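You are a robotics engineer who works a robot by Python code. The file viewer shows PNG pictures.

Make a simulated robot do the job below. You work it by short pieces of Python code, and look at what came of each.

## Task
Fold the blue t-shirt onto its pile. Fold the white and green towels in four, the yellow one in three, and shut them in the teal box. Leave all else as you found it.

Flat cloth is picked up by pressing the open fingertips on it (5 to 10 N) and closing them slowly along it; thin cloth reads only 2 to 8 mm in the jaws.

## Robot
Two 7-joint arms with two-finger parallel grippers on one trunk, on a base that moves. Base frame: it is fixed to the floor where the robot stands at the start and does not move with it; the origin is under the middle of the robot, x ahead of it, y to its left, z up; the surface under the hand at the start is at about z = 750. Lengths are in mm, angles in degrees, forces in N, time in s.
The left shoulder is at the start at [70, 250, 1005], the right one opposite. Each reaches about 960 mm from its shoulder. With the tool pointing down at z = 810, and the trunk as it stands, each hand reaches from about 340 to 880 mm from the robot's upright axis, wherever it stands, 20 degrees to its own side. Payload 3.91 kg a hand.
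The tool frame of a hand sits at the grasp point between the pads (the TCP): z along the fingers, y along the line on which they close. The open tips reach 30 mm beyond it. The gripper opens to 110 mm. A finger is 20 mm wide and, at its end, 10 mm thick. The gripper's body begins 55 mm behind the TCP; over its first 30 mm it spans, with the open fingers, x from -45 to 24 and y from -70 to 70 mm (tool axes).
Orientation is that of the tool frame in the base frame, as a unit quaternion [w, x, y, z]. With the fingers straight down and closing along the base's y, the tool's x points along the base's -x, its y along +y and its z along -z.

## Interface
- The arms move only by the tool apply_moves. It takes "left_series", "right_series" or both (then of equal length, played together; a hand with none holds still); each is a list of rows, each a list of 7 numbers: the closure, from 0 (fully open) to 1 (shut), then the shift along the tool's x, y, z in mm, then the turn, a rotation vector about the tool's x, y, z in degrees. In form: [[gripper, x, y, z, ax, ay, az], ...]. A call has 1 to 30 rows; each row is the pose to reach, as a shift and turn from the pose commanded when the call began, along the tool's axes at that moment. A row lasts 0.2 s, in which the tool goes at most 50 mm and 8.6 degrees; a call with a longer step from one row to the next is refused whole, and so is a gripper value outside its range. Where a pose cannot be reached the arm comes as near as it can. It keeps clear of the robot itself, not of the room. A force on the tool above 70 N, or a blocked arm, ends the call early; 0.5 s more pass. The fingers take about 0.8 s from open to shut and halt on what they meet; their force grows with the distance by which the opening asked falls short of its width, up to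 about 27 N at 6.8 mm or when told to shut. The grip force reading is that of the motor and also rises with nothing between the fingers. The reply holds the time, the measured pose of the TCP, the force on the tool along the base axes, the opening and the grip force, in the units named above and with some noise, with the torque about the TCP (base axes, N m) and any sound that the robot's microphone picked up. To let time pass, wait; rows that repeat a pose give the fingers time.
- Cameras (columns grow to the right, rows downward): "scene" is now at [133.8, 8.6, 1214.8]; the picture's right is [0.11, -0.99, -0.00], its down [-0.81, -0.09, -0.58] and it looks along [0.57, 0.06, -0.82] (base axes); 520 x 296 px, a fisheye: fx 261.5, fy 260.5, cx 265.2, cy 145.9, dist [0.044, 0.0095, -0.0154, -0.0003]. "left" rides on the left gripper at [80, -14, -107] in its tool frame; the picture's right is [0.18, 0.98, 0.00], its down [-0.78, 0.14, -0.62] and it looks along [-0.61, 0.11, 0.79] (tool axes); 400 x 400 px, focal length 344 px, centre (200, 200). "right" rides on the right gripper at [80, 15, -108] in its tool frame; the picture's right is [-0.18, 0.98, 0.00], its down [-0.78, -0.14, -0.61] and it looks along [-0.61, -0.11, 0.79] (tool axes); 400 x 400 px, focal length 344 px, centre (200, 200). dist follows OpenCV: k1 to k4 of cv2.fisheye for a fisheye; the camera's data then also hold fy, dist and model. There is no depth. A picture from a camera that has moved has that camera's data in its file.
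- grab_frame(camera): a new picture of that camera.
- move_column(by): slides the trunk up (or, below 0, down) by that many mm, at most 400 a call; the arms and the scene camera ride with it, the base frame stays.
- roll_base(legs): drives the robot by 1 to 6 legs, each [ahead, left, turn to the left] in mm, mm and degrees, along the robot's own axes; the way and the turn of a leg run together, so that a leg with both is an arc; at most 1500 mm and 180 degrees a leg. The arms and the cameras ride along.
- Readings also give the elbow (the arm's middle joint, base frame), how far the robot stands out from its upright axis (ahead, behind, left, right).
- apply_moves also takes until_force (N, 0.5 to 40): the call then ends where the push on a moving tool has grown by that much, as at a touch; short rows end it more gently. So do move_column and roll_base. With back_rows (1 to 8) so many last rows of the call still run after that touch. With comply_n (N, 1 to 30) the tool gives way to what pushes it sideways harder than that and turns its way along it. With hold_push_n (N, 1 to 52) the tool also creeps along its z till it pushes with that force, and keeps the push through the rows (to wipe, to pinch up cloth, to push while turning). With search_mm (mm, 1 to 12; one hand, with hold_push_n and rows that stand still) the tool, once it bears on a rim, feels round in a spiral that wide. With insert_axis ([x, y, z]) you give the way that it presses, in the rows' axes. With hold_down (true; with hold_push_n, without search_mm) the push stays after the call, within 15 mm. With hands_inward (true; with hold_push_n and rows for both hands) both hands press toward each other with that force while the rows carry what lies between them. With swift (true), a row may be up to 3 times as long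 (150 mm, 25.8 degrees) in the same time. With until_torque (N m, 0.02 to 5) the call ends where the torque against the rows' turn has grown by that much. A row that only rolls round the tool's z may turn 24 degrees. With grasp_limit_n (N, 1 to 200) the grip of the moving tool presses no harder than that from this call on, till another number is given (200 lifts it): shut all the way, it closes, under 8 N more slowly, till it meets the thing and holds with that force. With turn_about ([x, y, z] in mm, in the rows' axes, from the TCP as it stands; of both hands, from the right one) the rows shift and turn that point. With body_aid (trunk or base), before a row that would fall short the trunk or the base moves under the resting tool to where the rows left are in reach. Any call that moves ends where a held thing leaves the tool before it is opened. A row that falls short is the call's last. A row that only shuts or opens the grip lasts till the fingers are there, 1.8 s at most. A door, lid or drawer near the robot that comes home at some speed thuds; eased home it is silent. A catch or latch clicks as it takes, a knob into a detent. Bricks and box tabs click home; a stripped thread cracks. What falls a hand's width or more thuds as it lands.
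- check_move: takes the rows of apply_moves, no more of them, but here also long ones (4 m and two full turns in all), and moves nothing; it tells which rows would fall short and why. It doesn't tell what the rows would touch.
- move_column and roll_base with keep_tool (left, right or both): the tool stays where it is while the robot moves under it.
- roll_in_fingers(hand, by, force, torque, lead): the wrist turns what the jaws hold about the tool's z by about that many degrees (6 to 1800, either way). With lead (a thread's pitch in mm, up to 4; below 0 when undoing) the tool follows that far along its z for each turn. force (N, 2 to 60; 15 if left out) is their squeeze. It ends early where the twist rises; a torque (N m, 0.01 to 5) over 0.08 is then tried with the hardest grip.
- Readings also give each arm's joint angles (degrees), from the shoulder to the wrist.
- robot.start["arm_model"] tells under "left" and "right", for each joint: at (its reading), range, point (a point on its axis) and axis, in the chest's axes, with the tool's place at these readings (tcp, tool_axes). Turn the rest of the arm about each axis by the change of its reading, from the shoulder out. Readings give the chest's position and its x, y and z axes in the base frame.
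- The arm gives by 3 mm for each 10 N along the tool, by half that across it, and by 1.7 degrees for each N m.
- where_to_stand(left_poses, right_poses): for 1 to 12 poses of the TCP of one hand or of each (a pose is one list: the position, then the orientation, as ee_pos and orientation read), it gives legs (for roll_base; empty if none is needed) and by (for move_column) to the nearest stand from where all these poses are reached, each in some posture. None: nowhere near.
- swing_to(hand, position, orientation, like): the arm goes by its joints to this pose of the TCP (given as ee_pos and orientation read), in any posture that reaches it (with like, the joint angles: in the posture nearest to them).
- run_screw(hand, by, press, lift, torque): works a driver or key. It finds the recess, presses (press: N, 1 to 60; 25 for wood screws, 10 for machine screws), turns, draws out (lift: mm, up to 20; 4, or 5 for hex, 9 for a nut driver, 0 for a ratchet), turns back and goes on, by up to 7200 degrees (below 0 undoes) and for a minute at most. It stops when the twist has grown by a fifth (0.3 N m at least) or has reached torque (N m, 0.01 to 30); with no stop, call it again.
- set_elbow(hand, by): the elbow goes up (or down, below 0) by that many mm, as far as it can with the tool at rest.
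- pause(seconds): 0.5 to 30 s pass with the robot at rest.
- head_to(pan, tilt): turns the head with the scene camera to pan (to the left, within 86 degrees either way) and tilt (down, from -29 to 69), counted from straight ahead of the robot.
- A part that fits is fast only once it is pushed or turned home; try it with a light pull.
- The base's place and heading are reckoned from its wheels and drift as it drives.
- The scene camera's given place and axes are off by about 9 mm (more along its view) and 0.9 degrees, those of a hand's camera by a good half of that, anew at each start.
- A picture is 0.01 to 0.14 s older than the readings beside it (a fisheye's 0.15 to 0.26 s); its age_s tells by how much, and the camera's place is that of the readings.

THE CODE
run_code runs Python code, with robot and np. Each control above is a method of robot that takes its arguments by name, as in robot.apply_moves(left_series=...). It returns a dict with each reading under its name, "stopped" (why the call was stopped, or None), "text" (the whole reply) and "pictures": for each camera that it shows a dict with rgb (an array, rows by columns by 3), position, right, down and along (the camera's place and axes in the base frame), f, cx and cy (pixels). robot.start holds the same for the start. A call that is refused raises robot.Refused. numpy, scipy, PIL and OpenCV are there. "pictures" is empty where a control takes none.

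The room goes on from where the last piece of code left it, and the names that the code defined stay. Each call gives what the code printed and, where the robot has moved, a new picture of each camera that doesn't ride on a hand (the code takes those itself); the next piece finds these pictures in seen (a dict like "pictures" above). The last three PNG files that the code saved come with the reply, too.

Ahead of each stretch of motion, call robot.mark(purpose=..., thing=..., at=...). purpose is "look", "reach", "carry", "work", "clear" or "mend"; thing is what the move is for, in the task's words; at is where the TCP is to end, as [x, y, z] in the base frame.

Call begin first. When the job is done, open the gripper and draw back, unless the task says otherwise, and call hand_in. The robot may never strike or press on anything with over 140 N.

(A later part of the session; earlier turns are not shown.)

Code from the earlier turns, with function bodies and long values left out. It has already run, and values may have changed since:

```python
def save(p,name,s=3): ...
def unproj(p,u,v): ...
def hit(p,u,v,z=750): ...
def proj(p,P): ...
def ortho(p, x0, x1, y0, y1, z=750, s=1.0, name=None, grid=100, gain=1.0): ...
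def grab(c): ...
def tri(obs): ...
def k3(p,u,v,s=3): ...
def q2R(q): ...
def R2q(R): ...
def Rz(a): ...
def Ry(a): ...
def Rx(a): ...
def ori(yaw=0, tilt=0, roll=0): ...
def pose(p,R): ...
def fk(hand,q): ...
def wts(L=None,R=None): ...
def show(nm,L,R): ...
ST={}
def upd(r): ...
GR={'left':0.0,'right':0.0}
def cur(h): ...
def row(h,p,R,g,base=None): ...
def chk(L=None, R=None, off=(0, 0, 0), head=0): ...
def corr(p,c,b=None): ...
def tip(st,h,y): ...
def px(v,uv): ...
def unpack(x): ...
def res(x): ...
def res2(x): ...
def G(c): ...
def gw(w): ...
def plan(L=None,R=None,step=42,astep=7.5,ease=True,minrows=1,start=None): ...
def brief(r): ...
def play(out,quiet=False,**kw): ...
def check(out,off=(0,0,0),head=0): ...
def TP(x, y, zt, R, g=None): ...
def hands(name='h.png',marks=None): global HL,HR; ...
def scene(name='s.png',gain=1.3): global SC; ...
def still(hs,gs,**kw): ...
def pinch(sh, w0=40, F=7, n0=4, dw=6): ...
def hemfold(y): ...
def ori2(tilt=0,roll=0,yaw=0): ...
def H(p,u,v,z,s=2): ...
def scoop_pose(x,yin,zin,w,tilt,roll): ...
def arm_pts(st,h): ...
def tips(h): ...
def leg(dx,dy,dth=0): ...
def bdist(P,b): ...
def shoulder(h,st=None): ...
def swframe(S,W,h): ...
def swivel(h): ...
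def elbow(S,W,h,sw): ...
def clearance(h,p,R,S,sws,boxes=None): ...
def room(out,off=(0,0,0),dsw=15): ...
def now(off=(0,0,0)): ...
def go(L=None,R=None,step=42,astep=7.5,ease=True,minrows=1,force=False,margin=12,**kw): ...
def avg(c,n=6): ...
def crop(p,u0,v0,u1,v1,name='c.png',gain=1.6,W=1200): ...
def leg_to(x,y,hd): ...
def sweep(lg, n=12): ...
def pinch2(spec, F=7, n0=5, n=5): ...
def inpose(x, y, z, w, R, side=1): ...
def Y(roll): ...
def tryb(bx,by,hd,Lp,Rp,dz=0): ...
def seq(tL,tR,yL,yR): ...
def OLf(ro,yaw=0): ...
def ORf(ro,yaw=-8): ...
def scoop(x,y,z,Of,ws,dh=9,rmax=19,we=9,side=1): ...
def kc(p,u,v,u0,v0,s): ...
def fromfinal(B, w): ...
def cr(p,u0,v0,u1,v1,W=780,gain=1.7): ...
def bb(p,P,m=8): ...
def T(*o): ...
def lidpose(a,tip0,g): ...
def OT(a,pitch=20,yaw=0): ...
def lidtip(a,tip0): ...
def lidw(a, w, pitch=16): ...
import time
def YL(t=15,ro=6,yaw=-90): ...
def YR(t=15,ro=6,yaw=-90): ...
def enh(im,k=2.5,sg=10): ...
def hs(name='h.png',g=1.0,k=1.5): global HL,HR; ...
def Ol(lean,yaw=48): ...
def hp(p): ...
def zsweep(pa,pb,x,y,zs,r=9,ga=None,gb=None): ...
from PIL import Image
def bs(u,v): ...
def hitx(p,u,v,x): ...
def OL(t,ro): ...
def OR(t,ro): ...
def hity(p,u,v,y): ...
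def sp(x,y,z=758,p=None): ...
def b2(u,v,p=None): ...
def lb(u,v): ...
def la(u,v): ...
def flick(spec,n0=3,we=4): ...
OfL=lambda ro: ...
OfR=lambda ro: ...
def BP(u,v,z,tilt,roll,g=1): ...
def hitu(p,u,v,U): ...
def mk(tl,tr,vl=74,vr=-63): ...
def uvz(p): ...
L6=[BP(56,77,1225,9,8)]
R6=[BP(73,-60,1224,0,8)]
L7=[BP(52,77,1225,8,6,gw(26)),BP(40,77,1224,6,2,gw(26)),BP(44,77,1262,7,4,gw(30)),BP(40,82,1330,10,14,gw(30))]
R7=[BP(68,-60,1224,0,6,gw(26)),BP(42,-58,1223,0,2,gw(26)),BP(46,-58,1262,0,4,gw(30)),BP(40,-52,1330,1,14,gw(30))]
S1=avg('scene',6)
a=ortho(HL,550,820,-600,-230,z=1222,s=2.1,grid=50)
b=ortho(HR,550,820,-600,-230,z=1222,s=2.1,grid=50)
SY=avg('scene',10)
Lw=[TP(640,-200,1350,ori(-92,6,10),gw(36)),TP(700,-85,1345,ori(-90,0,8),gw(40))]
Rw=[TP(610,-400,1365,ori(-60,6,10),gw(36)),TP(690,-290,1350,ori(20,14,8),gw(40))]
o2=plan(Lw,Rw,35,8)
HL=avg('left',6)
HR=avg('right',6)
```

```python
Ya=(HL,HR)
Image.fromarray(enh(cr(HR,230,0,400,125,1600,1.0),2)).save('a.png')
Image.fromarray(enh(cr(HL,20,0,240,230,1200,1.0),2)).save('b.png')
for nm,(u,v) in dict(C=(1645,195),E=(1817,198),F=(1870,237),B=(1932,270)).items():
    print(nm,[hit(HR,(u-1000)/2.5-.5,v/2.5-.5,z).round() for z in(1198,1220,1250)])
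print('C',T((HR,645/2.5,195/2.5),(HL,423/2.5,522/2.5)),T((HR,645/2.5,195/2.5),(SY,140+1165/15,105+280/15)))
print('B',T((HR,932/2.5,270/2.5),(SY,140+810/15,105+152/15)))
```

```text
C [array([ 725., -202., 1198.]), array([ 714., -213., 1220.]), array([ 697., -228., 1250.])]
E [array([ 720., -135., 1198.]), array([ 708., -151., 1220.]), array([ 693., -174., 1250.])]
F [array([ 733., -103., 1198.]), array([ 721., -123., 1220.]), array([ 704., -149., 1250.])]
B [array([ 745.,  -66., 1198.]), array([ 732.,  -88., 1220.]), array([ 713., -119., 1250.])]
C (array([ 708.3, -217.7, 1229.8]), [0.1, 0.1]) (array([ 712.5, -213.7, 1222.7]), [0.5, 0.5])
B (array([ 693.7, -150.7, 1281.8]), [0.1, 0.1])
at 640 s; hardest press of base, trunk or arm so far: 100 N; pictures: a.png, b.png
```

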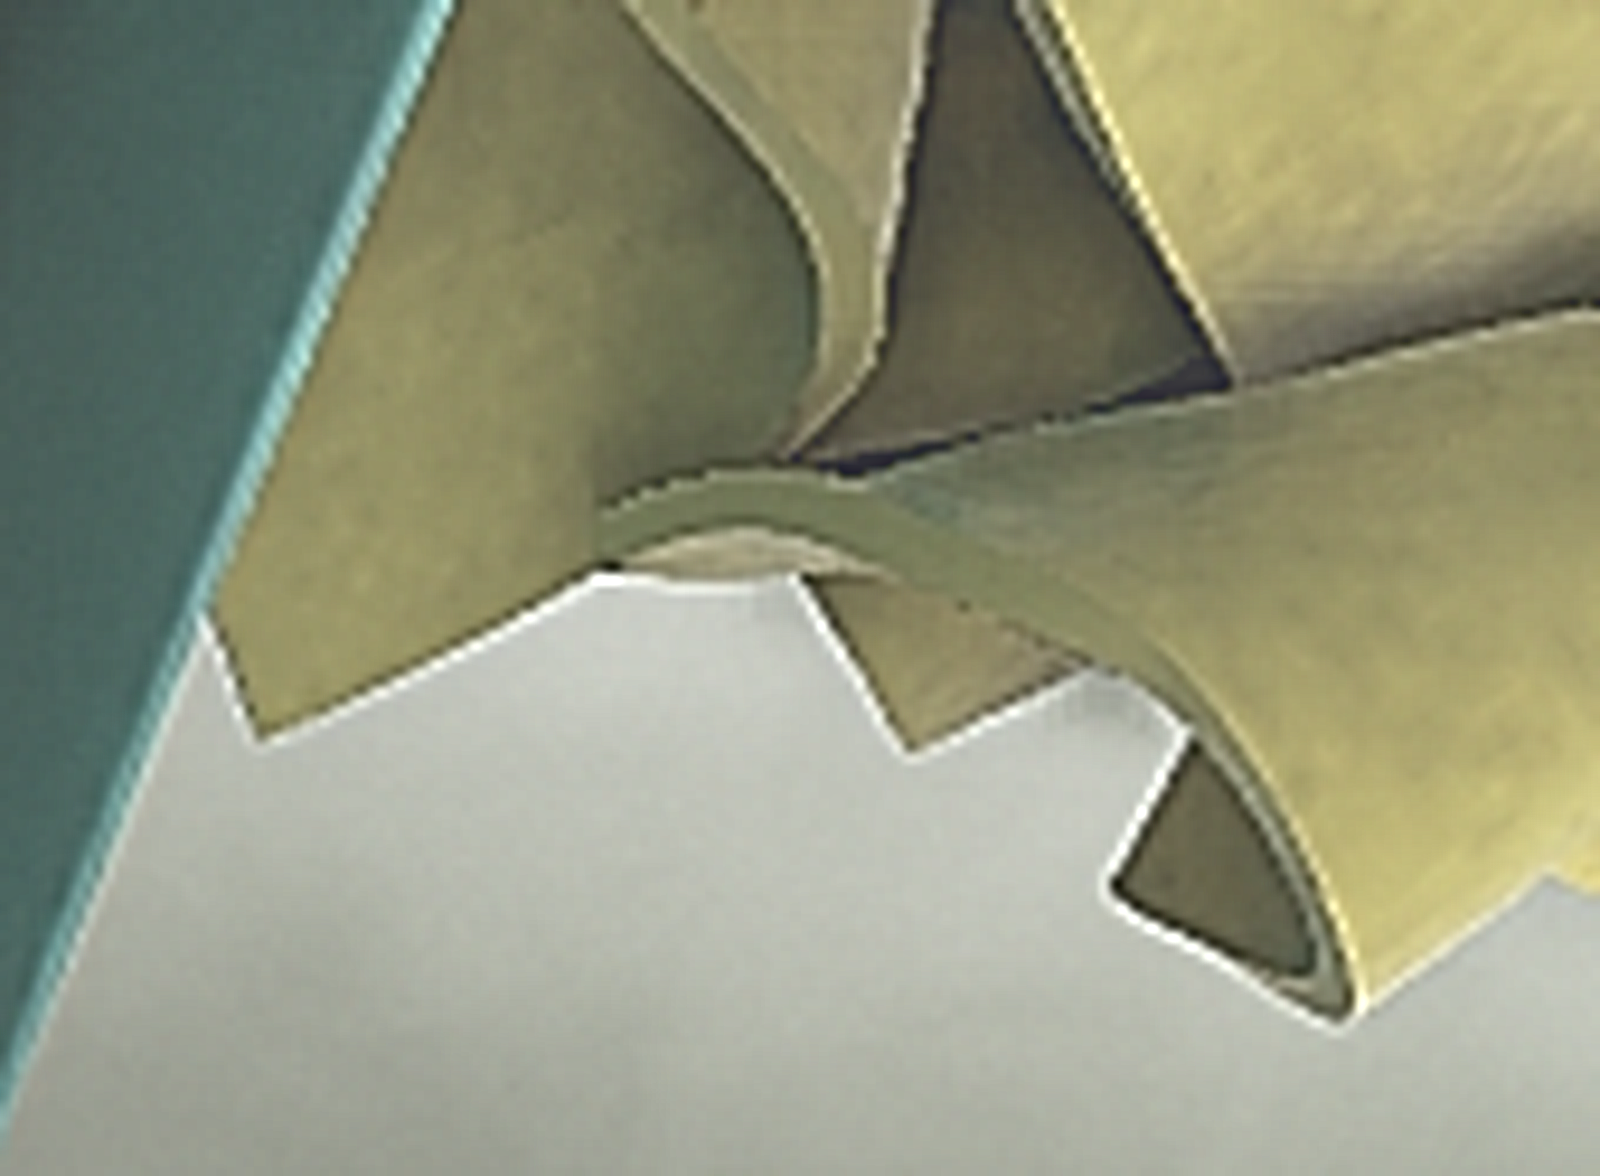

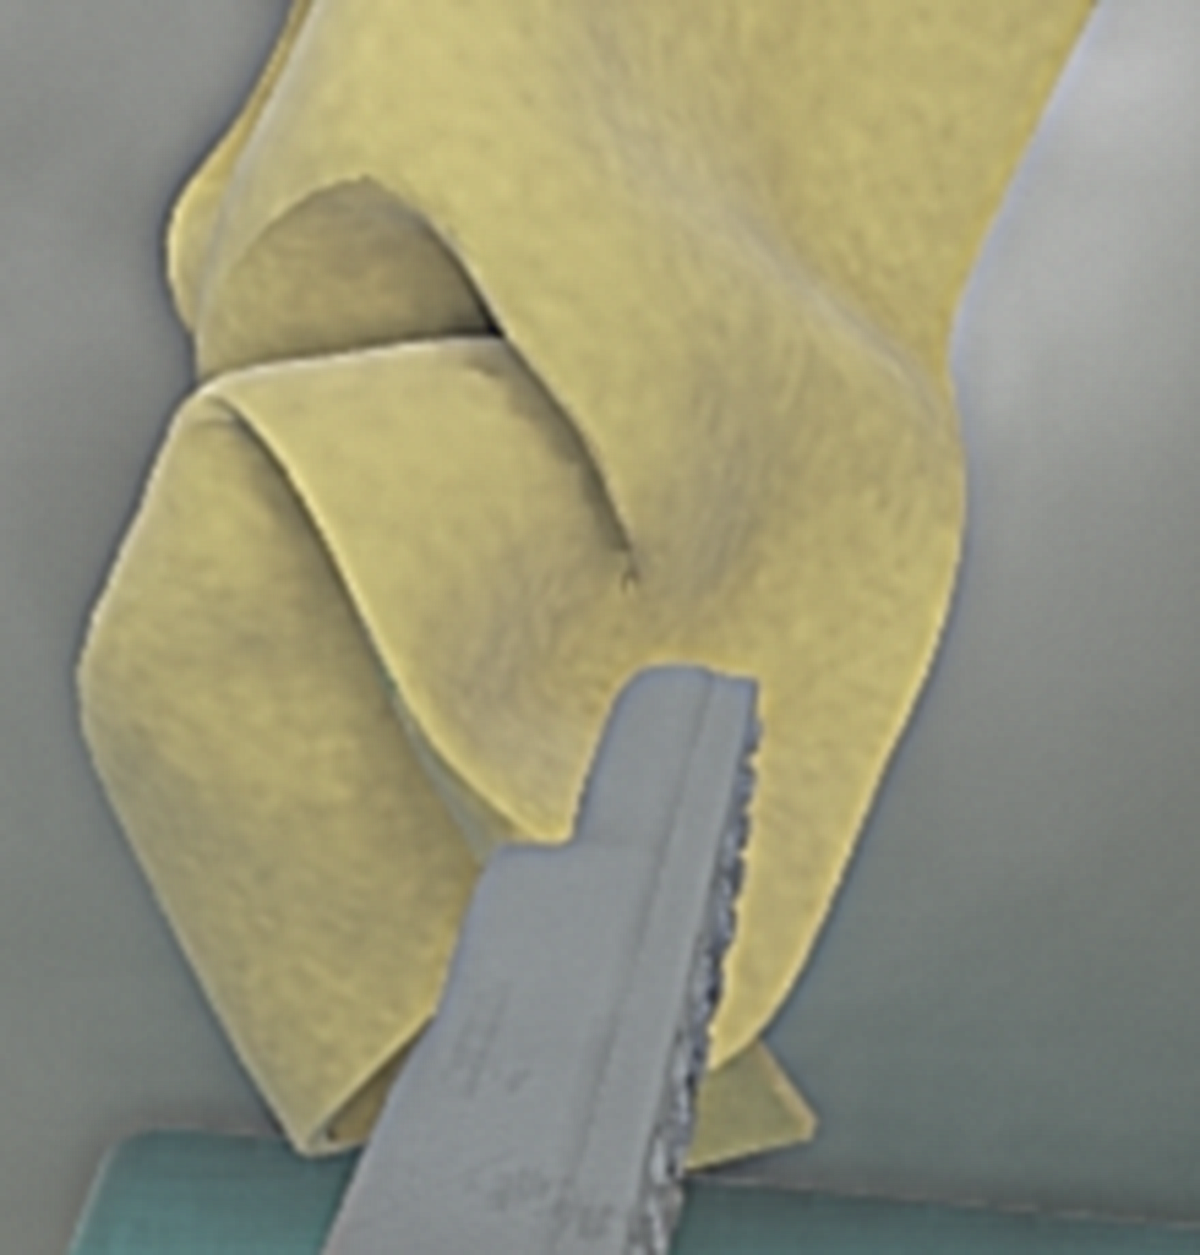

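```python
robot.mark(purpose='reach',thing='yellow towel',at=[724,-30,1280])
Lw=[TP(715,-55,1310,ori(-70,0,3),gw(44)),TP(722,-30,1252,ori(-54,0,0),gw(44))]
Rw=[TP(590,-350,1355,ori(-15,10,8),gw(36)),TP(470,-400,1350,ori(-55,10,10),gw(30))]
o2=plan(Lw,Rw,35,8); print(check(o2),room(o2))
r=go(Lw,Rw,step=35,astep=8)
HL=avg('left',6)
Image.fromarray(np.hstack([enh(cr(HL,0,0,400,400,800,1.0),2),ortho(HL,660,793.3,-100,33.3,z=1198,s=6,grid=20)[:800]])).save('h.png')
```

```text
every row is in reach {'left': (33, 'hand/wall', 10), 'right': (94, 'fore/lid2', 2)}
t=642.6 stop=None
 left p=[722.6, -29.9, 1280.6] F=[-1.1, -0.7, -0.1] w=42.2 gf=0.0 q=[100, 37, -112, 70, 104, -78, -9] elb=[448, 217, 1543]
 right p=[463.3, -400.6, 1378.7] F=[0.1, 0.5, 0.5] w=29.3 gf=0.0 q=[104, 36, -95, 111, -92, 84, -66] elb=[201, -699, 1567]
 chest [-51.3, -142.3, 1489.9] base [-55.3, -139.3, -14.7]
 left joints allow a turn about the tool's z of: [160.0, -190.0] | right joints allow a turn about the tool's z of: [240.0, -100.0] | hardest press of base, trunk or arm so far: 100 N | stops so far: 1
at 643 s; hardest press of base, trunk or arm so far: 100 N; pictures: scene, h.png
```

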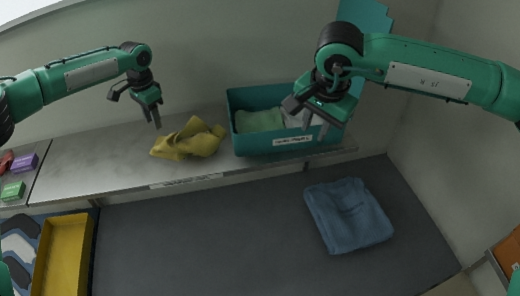

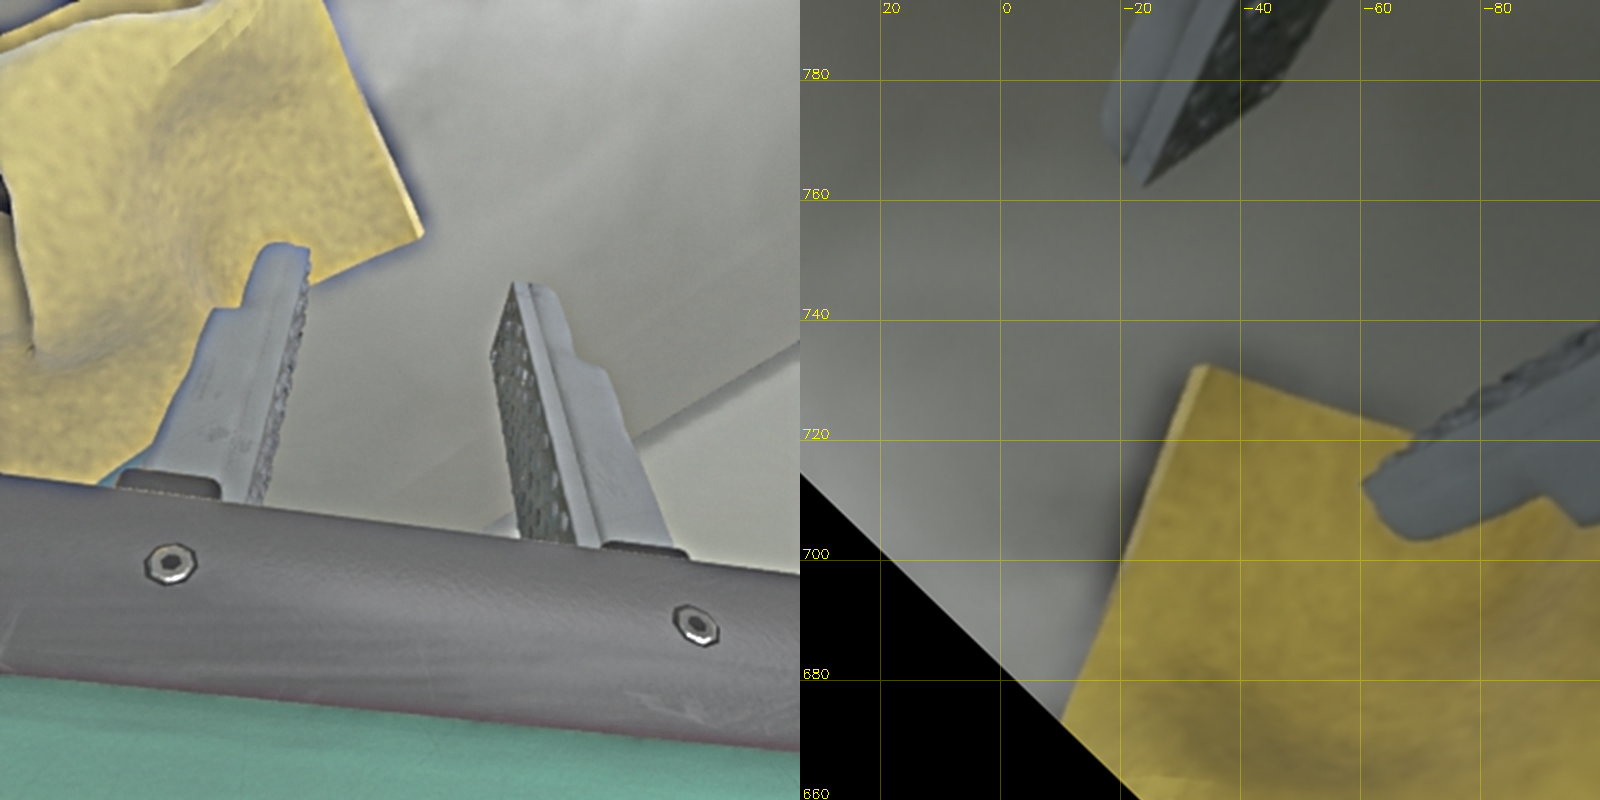

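```python
print(T((HL,424/2,235/2),(SY,140+280/15,105+452/15)))
OfL=lambda ro: ori(-66,0,-ro)
robot.mark(purpose='reach',thing='yellow towel',at=[707,-44,1226])
r=go([inpose(703,-46,1201,46,OfL(4),-1)],None,step=16)
Hq=avg('left',2)
a=flick({'left':(OfL,-1,46,[39,32,26,20,15,0,0,0,0],[4,4,4,2,-2,-6,-6,-6,-6])},n0=4)
r=upd(robot.apply_moves(**a,hold_push_n=6)); GR['left']=1.0; brief(r); print(tips('left'))
HL=avg('left',3)
Image.fromarray(np.hstack([enh(cr(Hq,0,0,400,400,800,1.0),2),enh(cr(HL,0,0,400,400,800,1.0),2)])).save('h.png')
```

```text
(array([ 728.8,  -29.1, 1206.6]), [1.4, 1.4])
t=644.1 stop=None
 left p=[725.9, -35.8, 1228.8] F=[-0.8, -0.2, -0.1] w=45.4 gf=0.1 q=[94, 35, -110, 66, 104, -77, -24] elb=[456, 203, 1508]
 right p=[463.3, -400.5, 1378.8] F=[0.1, 0.6, 0.5] w=29.3 gf=0.1 q=[104, 36, -95, 111, -92, 84, -67] elb=[202, -699, 1567]
 chest [-51.3, -142.5, 1489.9] base [-55.3, -139.4, -14.7]
 left joints allow a turn about the tool's z of: [140.0, -200.0] | hardest press of base, trunk or arm so far: 100 N | stops so far: 1
t=646.8 stop=None
 left p=[702.2, -46.6, 1226.4] F=[0.9, 0.2, 7.1] w=3.8 gf=3.5 q=[97, 38, -112, 78, 93, -72, -11] elb=[449, 219, 1521]
 right p=[463.0, -400.9, 1378.8] F=[0.1, 0.5, 0.6] w=29.3 gf=0.1 q=[104, 36, -95, 111, -92, 84, -67] elb=[202, -699, 1567]
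 chest [-52.4, -142.8, 1490.1] base [-55.3, -139.3, -14.7]
 left_mean force: [0.86, 0.46, 8.16] | right_mean force: [0.11, 0.51, 0.52] | left joints allow a turn about the tool's z of: [160.0, -180.0] | hardest press of base, trunk or arm so far: 100 N | stops so far: 1
[ 704.96  -45.42 1197.56]
at 647 s; hardest press of base, trunk or arm so far: 100 N; pictures: scene, h.png
```

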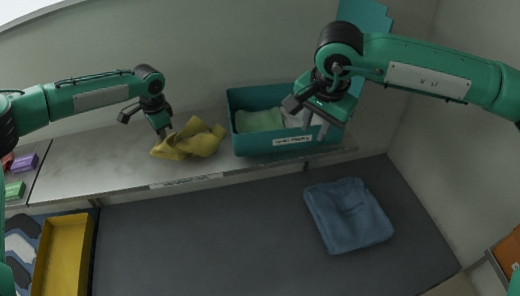

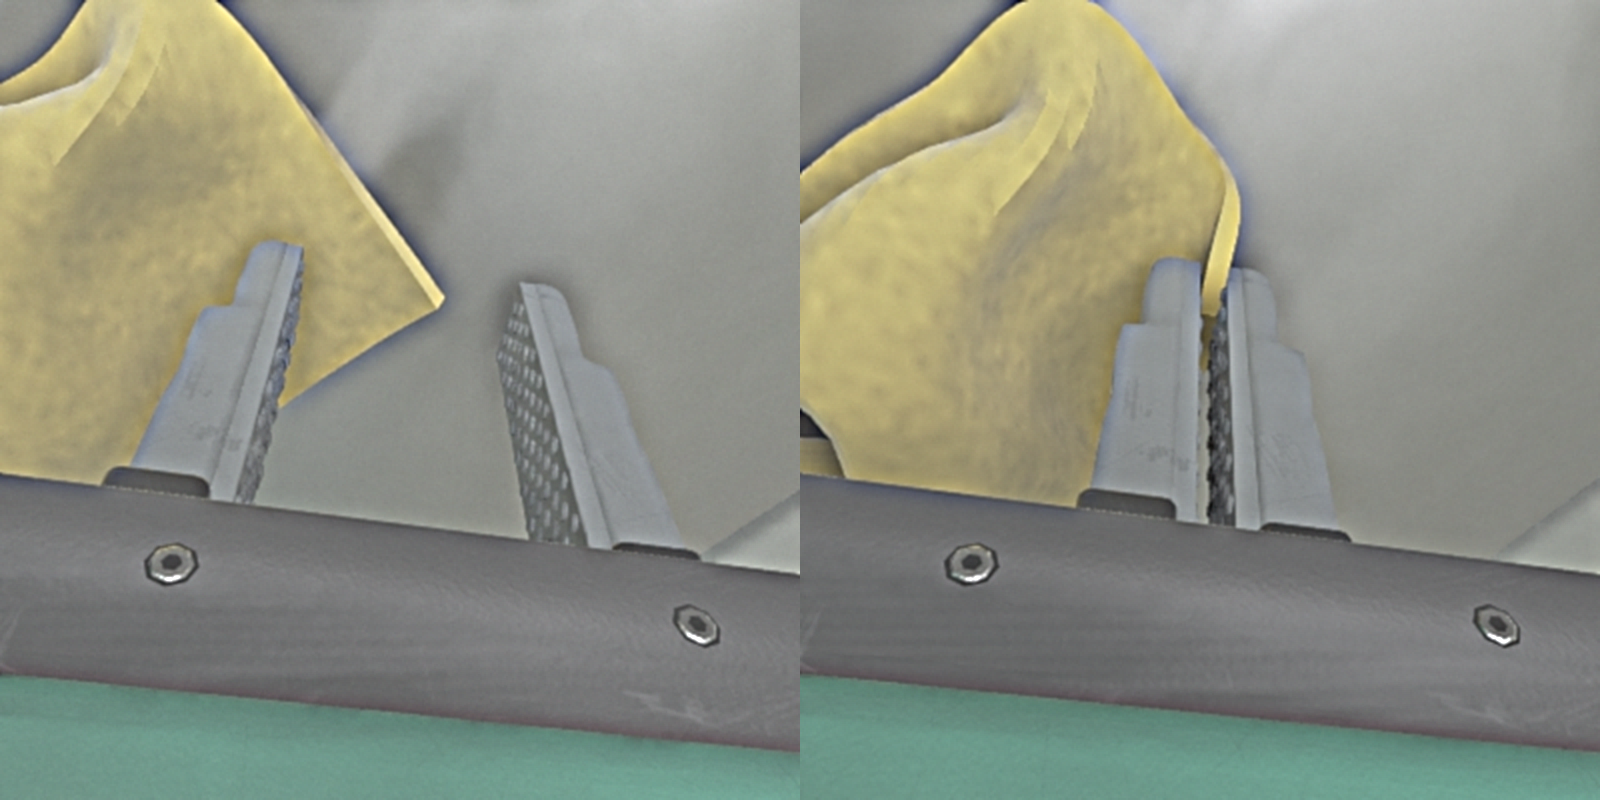

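```python
HD=ST['robot x, y, heading'][2]; B0=np.array(ST['robot x, y, heading'][:2]+[0.]); QL=Rz(HD)
def LP(a,l,z,yaw=-90,tilt=0,roll=0,g=1):
    return TP(*(B0+QL@np.array([a,l,z])),ori(yaw+HD,tilt,roll),g)
def loc(p): return QL.T@(np.asarray(p,float)-B0)
print(loc(tips('left')),loc(tips('right')))
robot.mark(purpose='carry',thing='yellow towel',at=[424,-170,1515])
Lw=[TP(700,-42,1240,ori(-68,0,6),1),TP(672,-45,1370,ori(-78,3,10),1),TP(590,-80,1475,ori(-92,8,12),1),LP(480,90,1488,-90,12,8)]
Rw=[LP(560,-122,1350,-42,10,10,gw(30)),LP(520,-130,1350,-55,5,12,gw(30)),LP(480,-140,1350,-70,-5,12,gw(30)),LP(455,-145,1350,-80,-15,12,gw(30))]
o2=plan(Lw,Rw,32,8); print(check(o2),room(o2))
r=go(Lw,Rw,step=32,astep=8)
hs(); scene()
```

```text
[ 711.56  283.73 1197.56] [ 574.84 -120.69 1350.7 ]
every row is in reach {'left': (61, 'hand/wall', 0), 'right': (103, 'upper/rshelf', 15)}
t=651.4 stop=None
 left p=[428.2, -168.2, 1512.5] F=[-0.8, 0.0, -0.6] w=3.6 gf=3.9 q=[122, 40, -93, 116, 114, -81, -12] elb=[399, 246, 1658]
 right p=[342.1, -401.4, 1377.7] F=[0.1, 0.5, 0.7] w=29.3 gf=0.1 q=[101, 53, -90, 131, -85, 74, -20] elb=[108, -764, 1541]
 chest [-53.0, -143.2, 1490.4] base [-55.3, -139.4, -14.7]
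 left joints allow a turn about the tool's z of: [160.0, -220.0] | right joints allow a turn about the tool's z of: [190.0, -150.0] | hardest press of base, trunk or arm so far: 100 N | stops so far: 1
at 656 s; hardest press of base, trunk or arm so far: 100 N; pictures: scene, h.png, s.png
```

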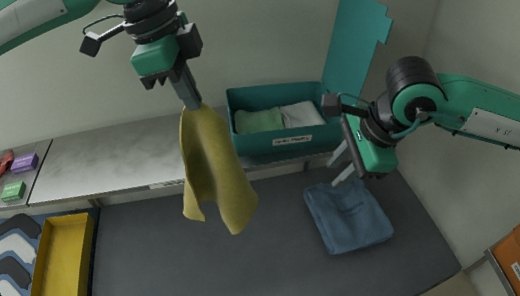

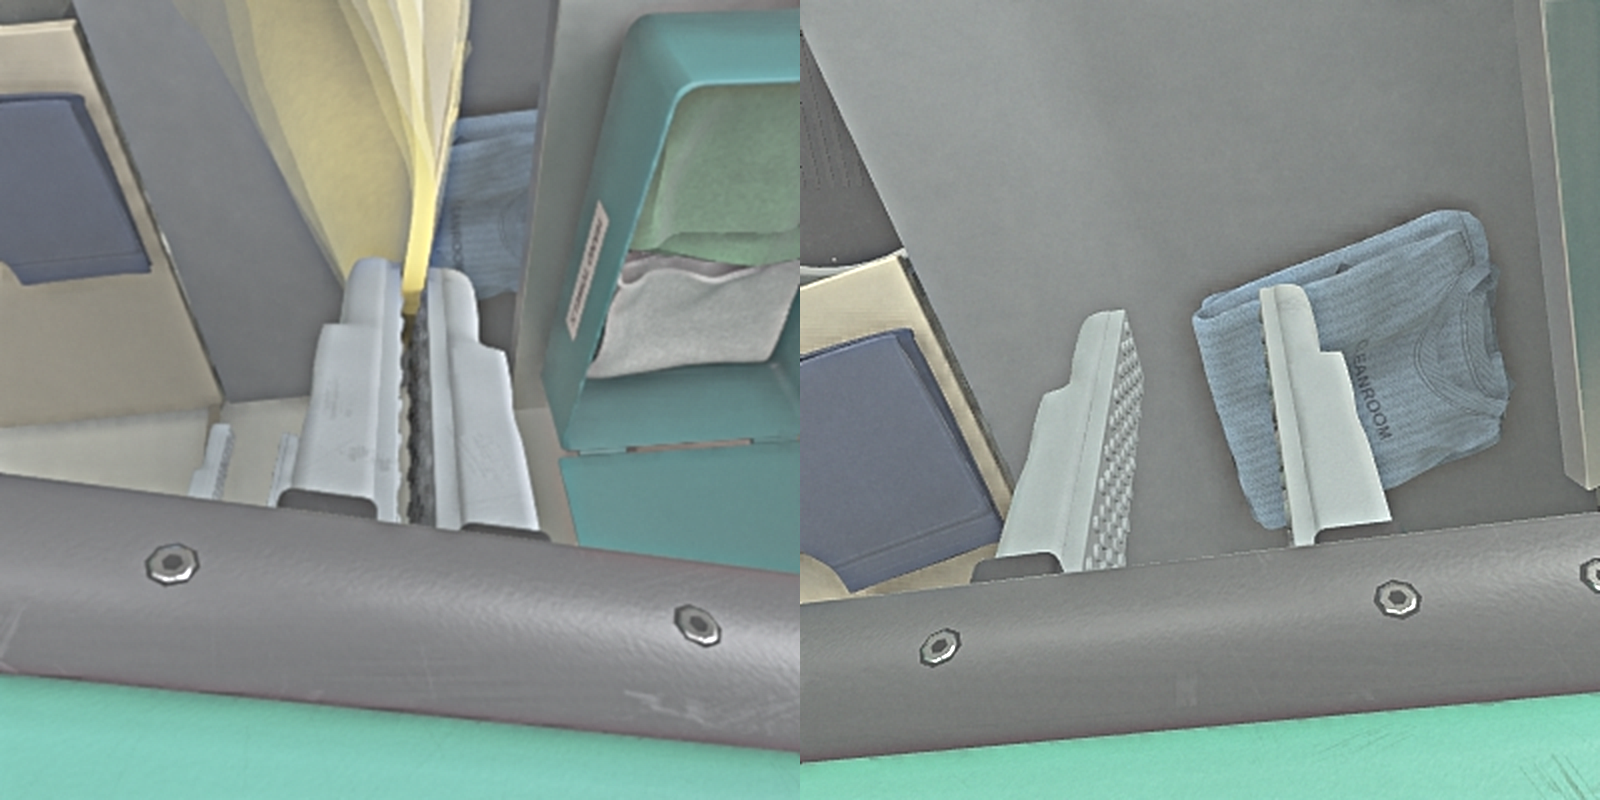

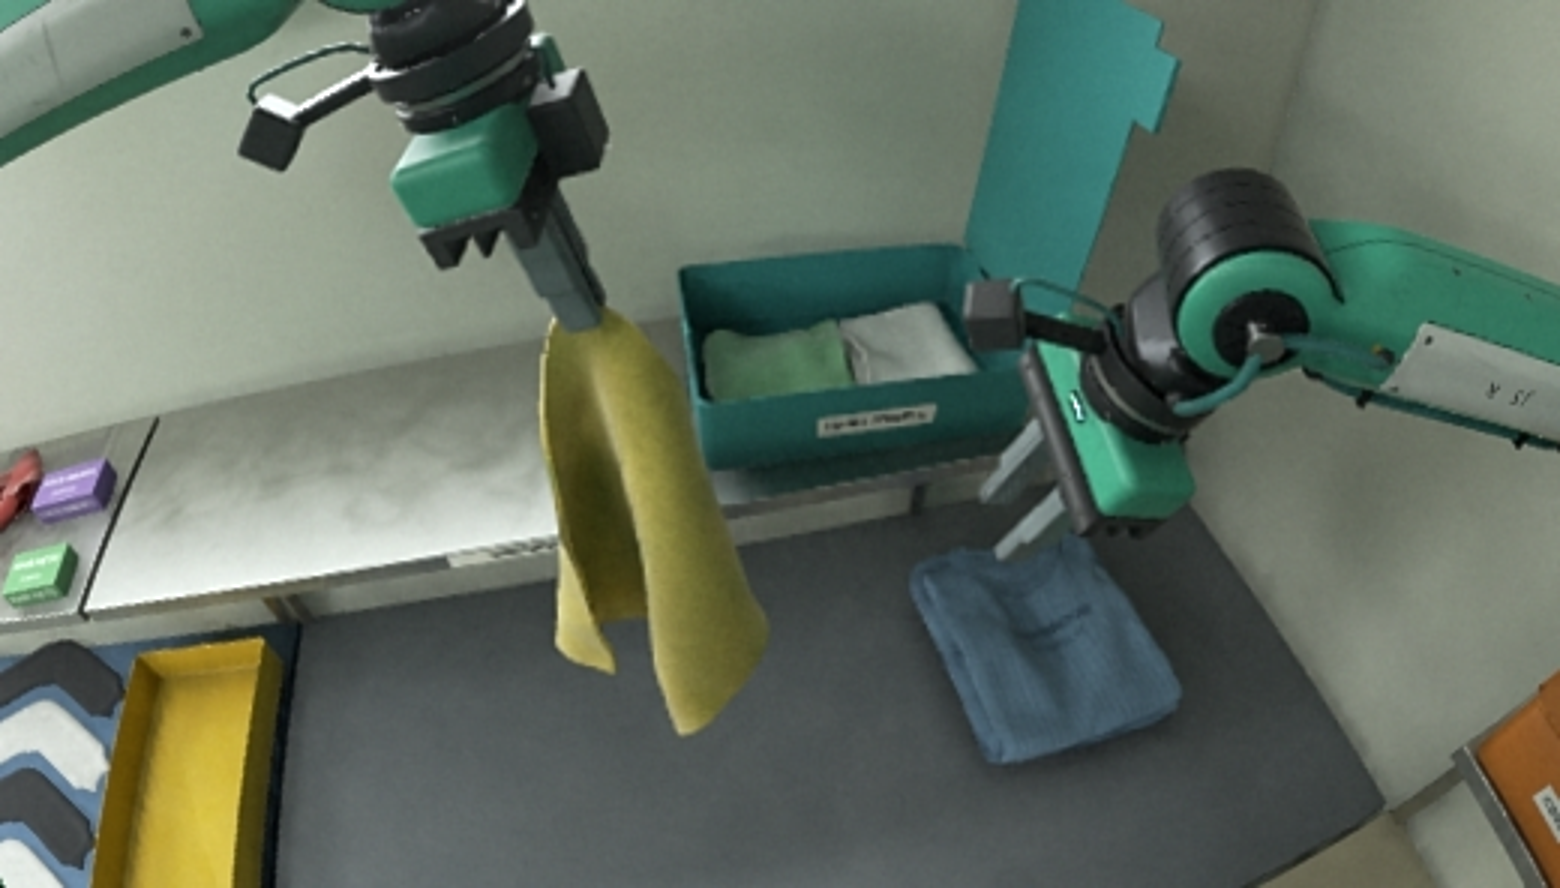

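```python
lg=leg_to(-125,-20,0); print(lg,sweep(lg))
robot.mark(purpose='carry',thing='yellow towel',at=[351,76,1235])
r=upd(robot.roll_base(legs=[lg])); brief(r)
print(now((0,0,-275)))
r=upd(robot.move_column(by=-275)); brief(r)
time.sleep(2.5)
S1=avg('scene',6); hs()
Image.fromarray(enh(cr(S1,140,60,400,296,1200,1.7),1.5)).save('b.png')
```

```text
[-84.63408262155858, 109.80308929751133, 14.7] ({'left': (308, 'hand/box'), 'right': (157, 'upper/rshelf')}, 318)
t=658.8 stop=None
 left p=[349.6, 78.2, 1512.8] F=[-0.5, 0.0, -0.8] w=3.6 gf=3.4 q=[122, 40, -93, 116, 114, -81, -13] elb=[216, 471, 1658]
 right p=[324.5, -169.5, 1377.2] F=[-0.2, 0.6, 0.4] w=29.3 gf=0.0 q=[101, 53, -90, 131, -85, 74, -20] elb=[191, -580, 1540]
 chest [-123.1, -20.4, 1490.4] base [-131.4, -18.4, -0.1]
 hardest press of base, trunk or arm so far: 100 N | stops so far: 1
{'left': (167, 'hand/shelf'), 'right': (150, 'hand/shelf')}
t=663.1 stop=None
 left p=[350.5, 77.2, 1238.4] F=[-1.0, -0.2, -0.5] w=3.8 gf=3.3 q=[122, 40, -94, 116, 114, -81, -13] elb=[217, 470, 1384]
 right p=[324.9, -170.7, 1102.3] F=[0.0, 0.6, 0.7] w=29.3 gf=0.1 q=[101, 53, -90, 131, -85, 74, -20] elb=[192, -581, 1265]
 chest [-122.8, -21.1, 1216.3] base [-131.1, -18.7, -0.2]
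 hardest press of base, trunk or arm so far: 100 N | stops so far: 1
at 672 s; hardest press of base, trunk or arm so far: 100 N; pictures: scene, h.png, b.png
```

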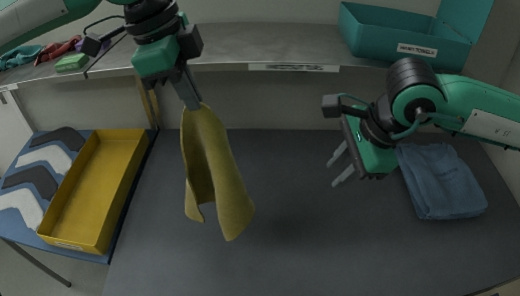

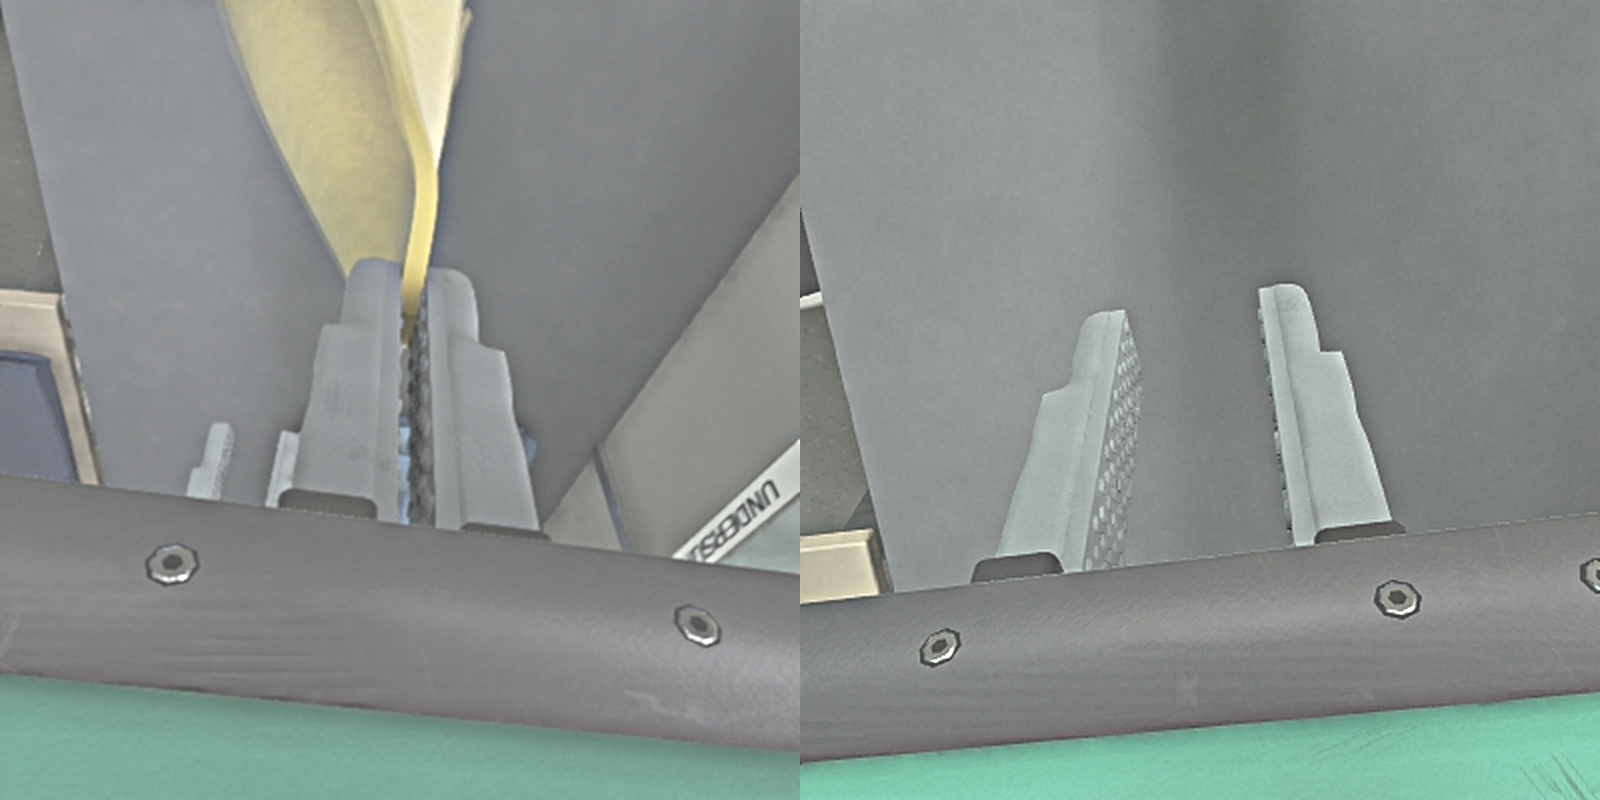

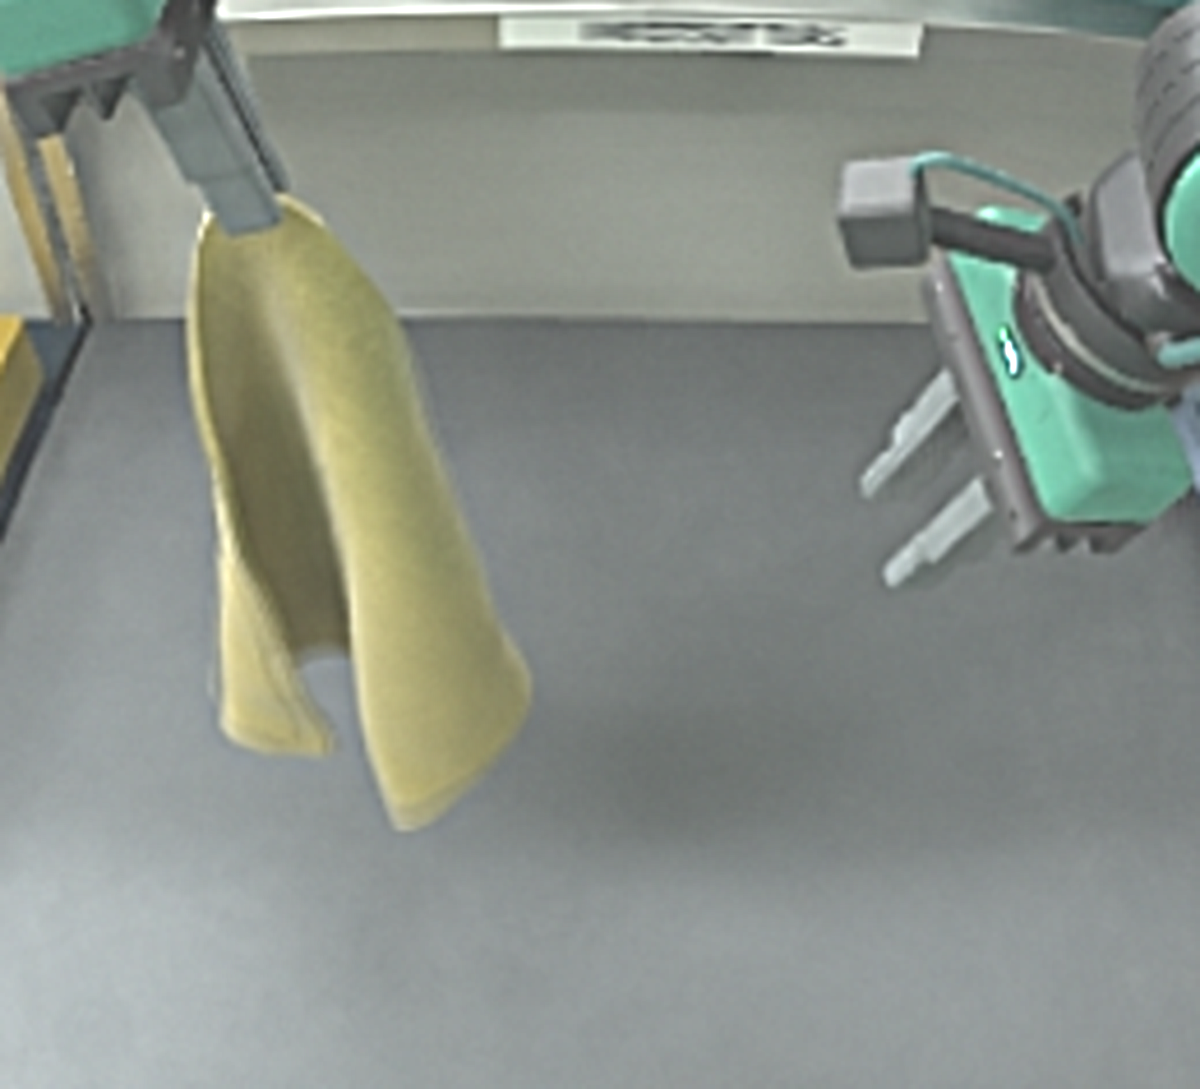

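```python
robot.mark(purpose='reach',thing='yellow towel',at=[365,-100,1030])
Lw=[TP(358,75,1210,ori(-165,0,0),1)]
Rw=[TP(365,-75,1020,ori(-90,-75,0),gw(30))]
o2=plan(Lw,Rw,25,6); print(check(o2),room(o2),len(o2['left']))
r=go(Lw,Rw,step=25,astep=6)
time.sleep(3)
S1=avg('scene',3); HR=avg('right',3)
Image.fromarray(np.hstack([enh(cr(S1,160,70,360,270,800,1.7),1.5),enh(cr(HR,0,0,400,400,800,1.0),1.5)])).save('b.png')
```

```text
every row is in reach {'left': (160, 'hand/shelf', 3), 'right': (126, 'hand/shelf', 9)} 14
t=677.8 stop=None
 left p=[358.1, 76.8, 1238.2] F=[-0.9, -0.3, -0.8] w=3.6 gf=3.6 q=[115, 33, -86, 108, 115, -100, -87] elb=[259, 428, 1361]
 right p=[365.2, -101.0, 1026.5] F=[0.1, 0.7, 0.9] w=29.3 gf=0.0 q=[58, 55, -73, 116, -46, 34, -69] elb=[151, -589, 1092]
 chest [-122.5, -21.2, 1215.1] base [-131.1, -18.7, -0.2]
 left joints allow a turn about the tool's z of: [90.0, -290.0] | right joints allow a turn about the tool's z of: [320.0, -120.0] | hardest press of base, trunk or arm so far: 100 N | stops so far: 1
at 684 s; hardest press of base, trunk or arm so far: 100 N; pictures: scene, b.png
```

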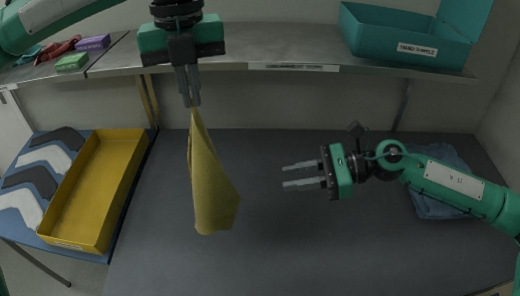

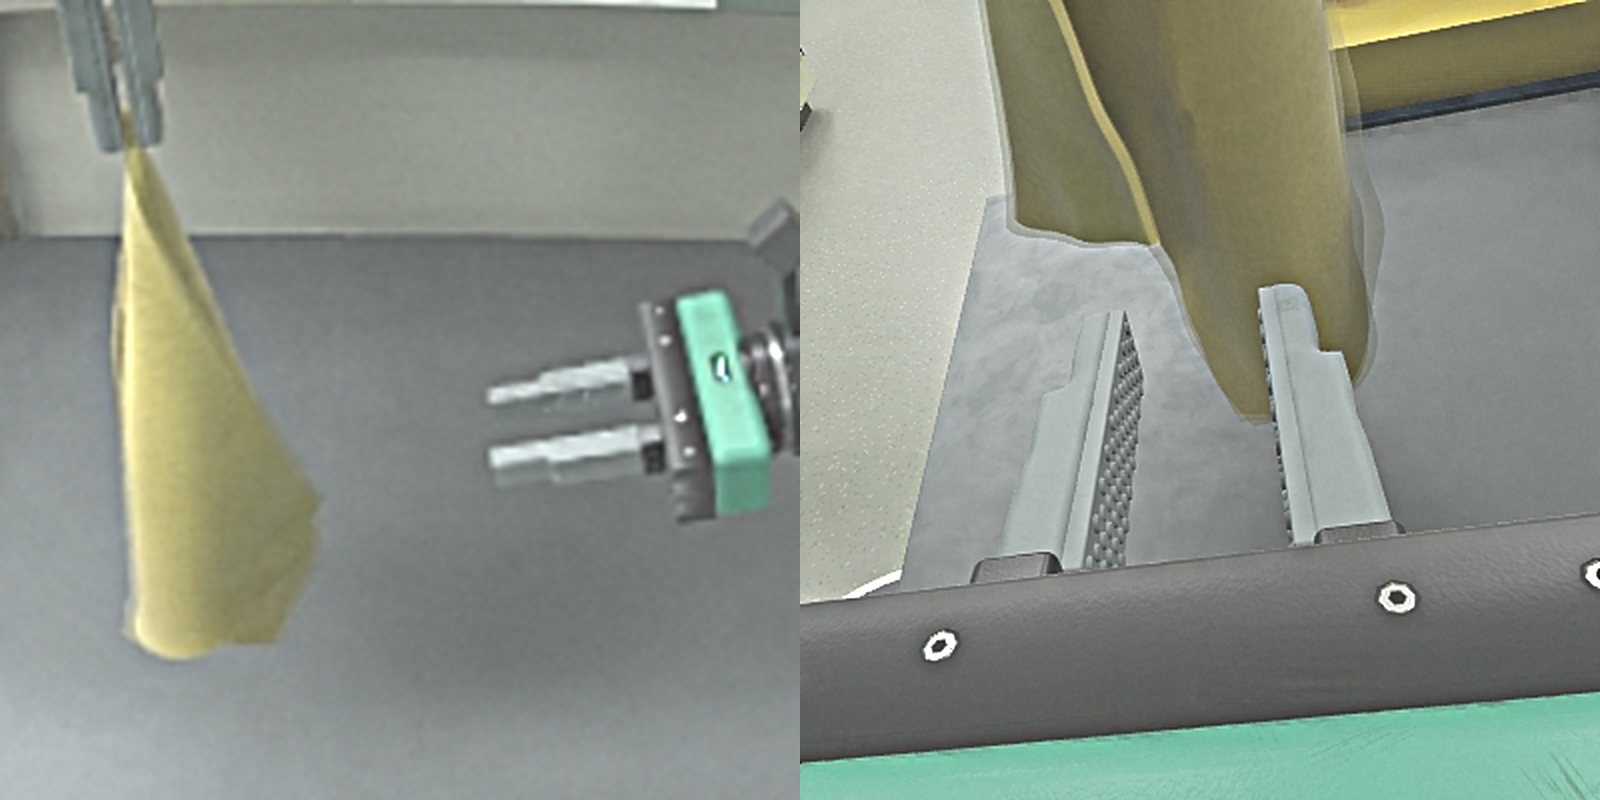

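```python
S1=G('scene'); HR=G('right')
Image.fromarray(np.hstack([enh(cr(S1,180,150,260,245,674,1.8),1.5),enh(cr(HR,60,0,320,260,800,1.1),1.5)])[:800]).save('b.png')
def sb(u,v): return (S1,160+u/4,70+v/4)
Gc=T(sb(321,500),(HR,(1157-800)/2,245/2)); print('G',Gc,np.linalg.norm(Gc[0]-tips('left')))
print('fold',T(sb(175,657),(HR,(1012-800)/2,222/2)))
print('diag',T(sb(275,642),(HR,(1245-800)/2,418/2)))
print(tips('left'),tips('right'))
```

```text
G (array([350.5,  14.4, 978.7]), [5.3, 5.3]) 238.9439756953528
fold (array([272.6,  88.9, 944.2]), [4.6, 4.6])
diag (array([363.5,  60.5, 796. ]), [1.8, 1.8])
[ 358.03   76.91 1209.2 ] [ 365.18  -72.99 1019.  ]
at 684 s; hardest press of base, trunk or arm so far: 100 N; pictures: b.png
```

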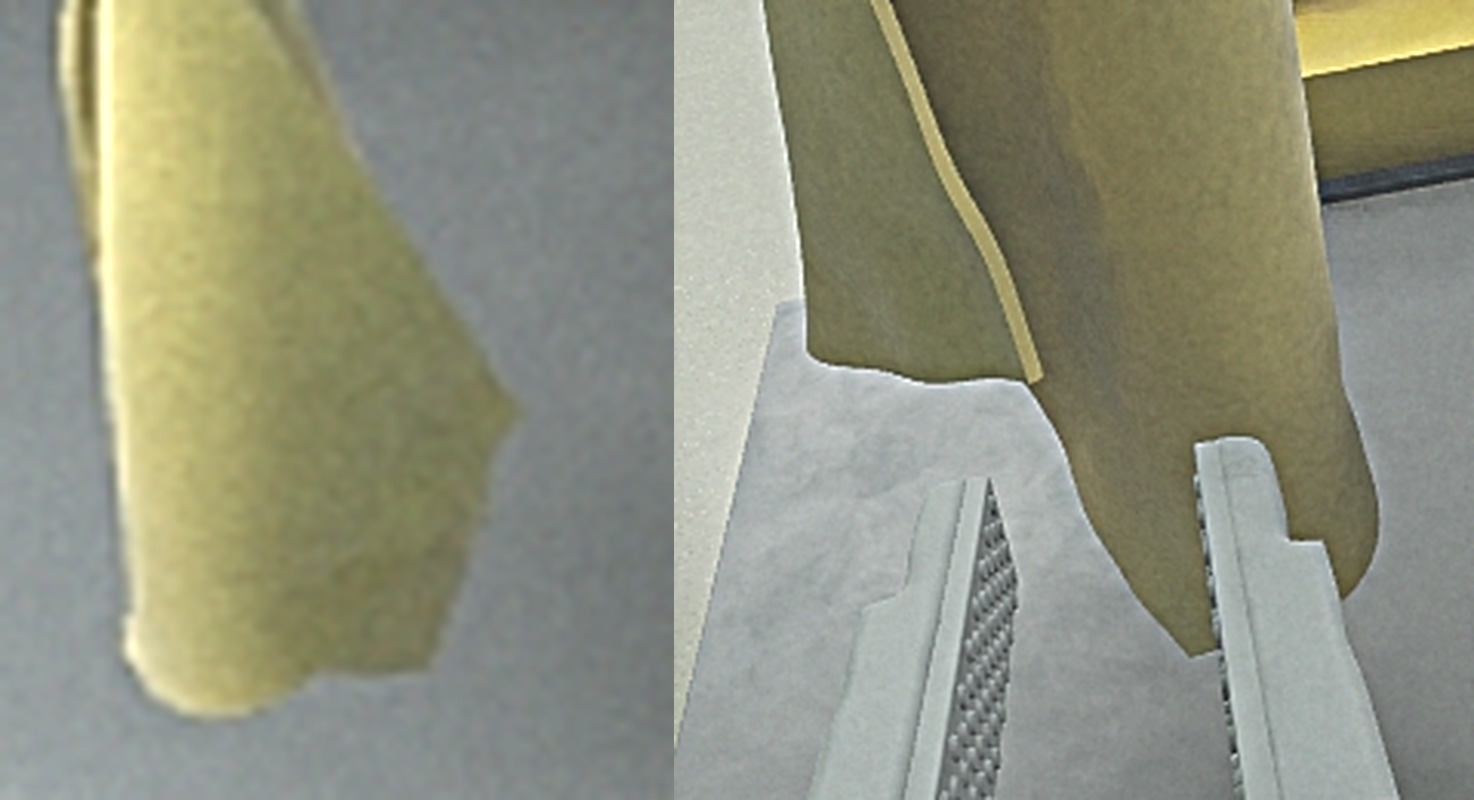

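```python
Gc=T((S1,180+520/8.425,150+405/8.425),(HR,60+(1035-674)/3.077,382/3.077)); print(Gc)
Gp=Gc[0]; RG=ori(-60,-78,0); zg=RG[:,2]
robot.mark(purpose='reach',thing='yellow towel',at=[float(v) for v in (Gp-zg*7).round()])
Rw=[TP(*(Gp-zg*32+np.array([0,0,4])),RG,gw(38))]
o2=plan(None,Rw,25,6); print(check(o2),room(o2))
r=go(None,Rw,step=25,astep=6)
S1=G('scene'); HR=G('right')
Image.fromarray(np.hstack([enh(cr(S1,180,150,300,270,800,1.8),1.5),enh(cr(HR,60,0,320,260,800,1.1),1.5)])[:800]).save('b.png')
```

```text
(array([347.5,  12.8, 975.8]), [2.4, 2.4])
every row is in reach {'right': (97, 'fore/shelf', 6)}
t=686.5 stop=None
 left p=[357.7, 77.2, 1238.0] F=[-0.8, -0.3, -0.4] w=3.6 gf=4.0 q=[115, 33, -86, 108, 115, -100, -87] elb=[259, 428, 1361]
 right p=[378.1, -38.9, 993.2] F=[0.0, 0.6, 1.1] w=38.4 gf=0.0 q=[59, 35, -73, 93, -38, 66, -85] elb=[234, -488, 1048]
 chest [-122.1, -20.8, 1215.0] base [-131.1, -18.7, -0.2]
 right joints allow a turn about the tool's z of: [310.0, -100.0] | hardest press of base, trunk or arm so far: 100 N | stops so far: 1
at 688 s; hardest press of base, trunk or arm so far: 100 N; pictures: scene, b.png
```

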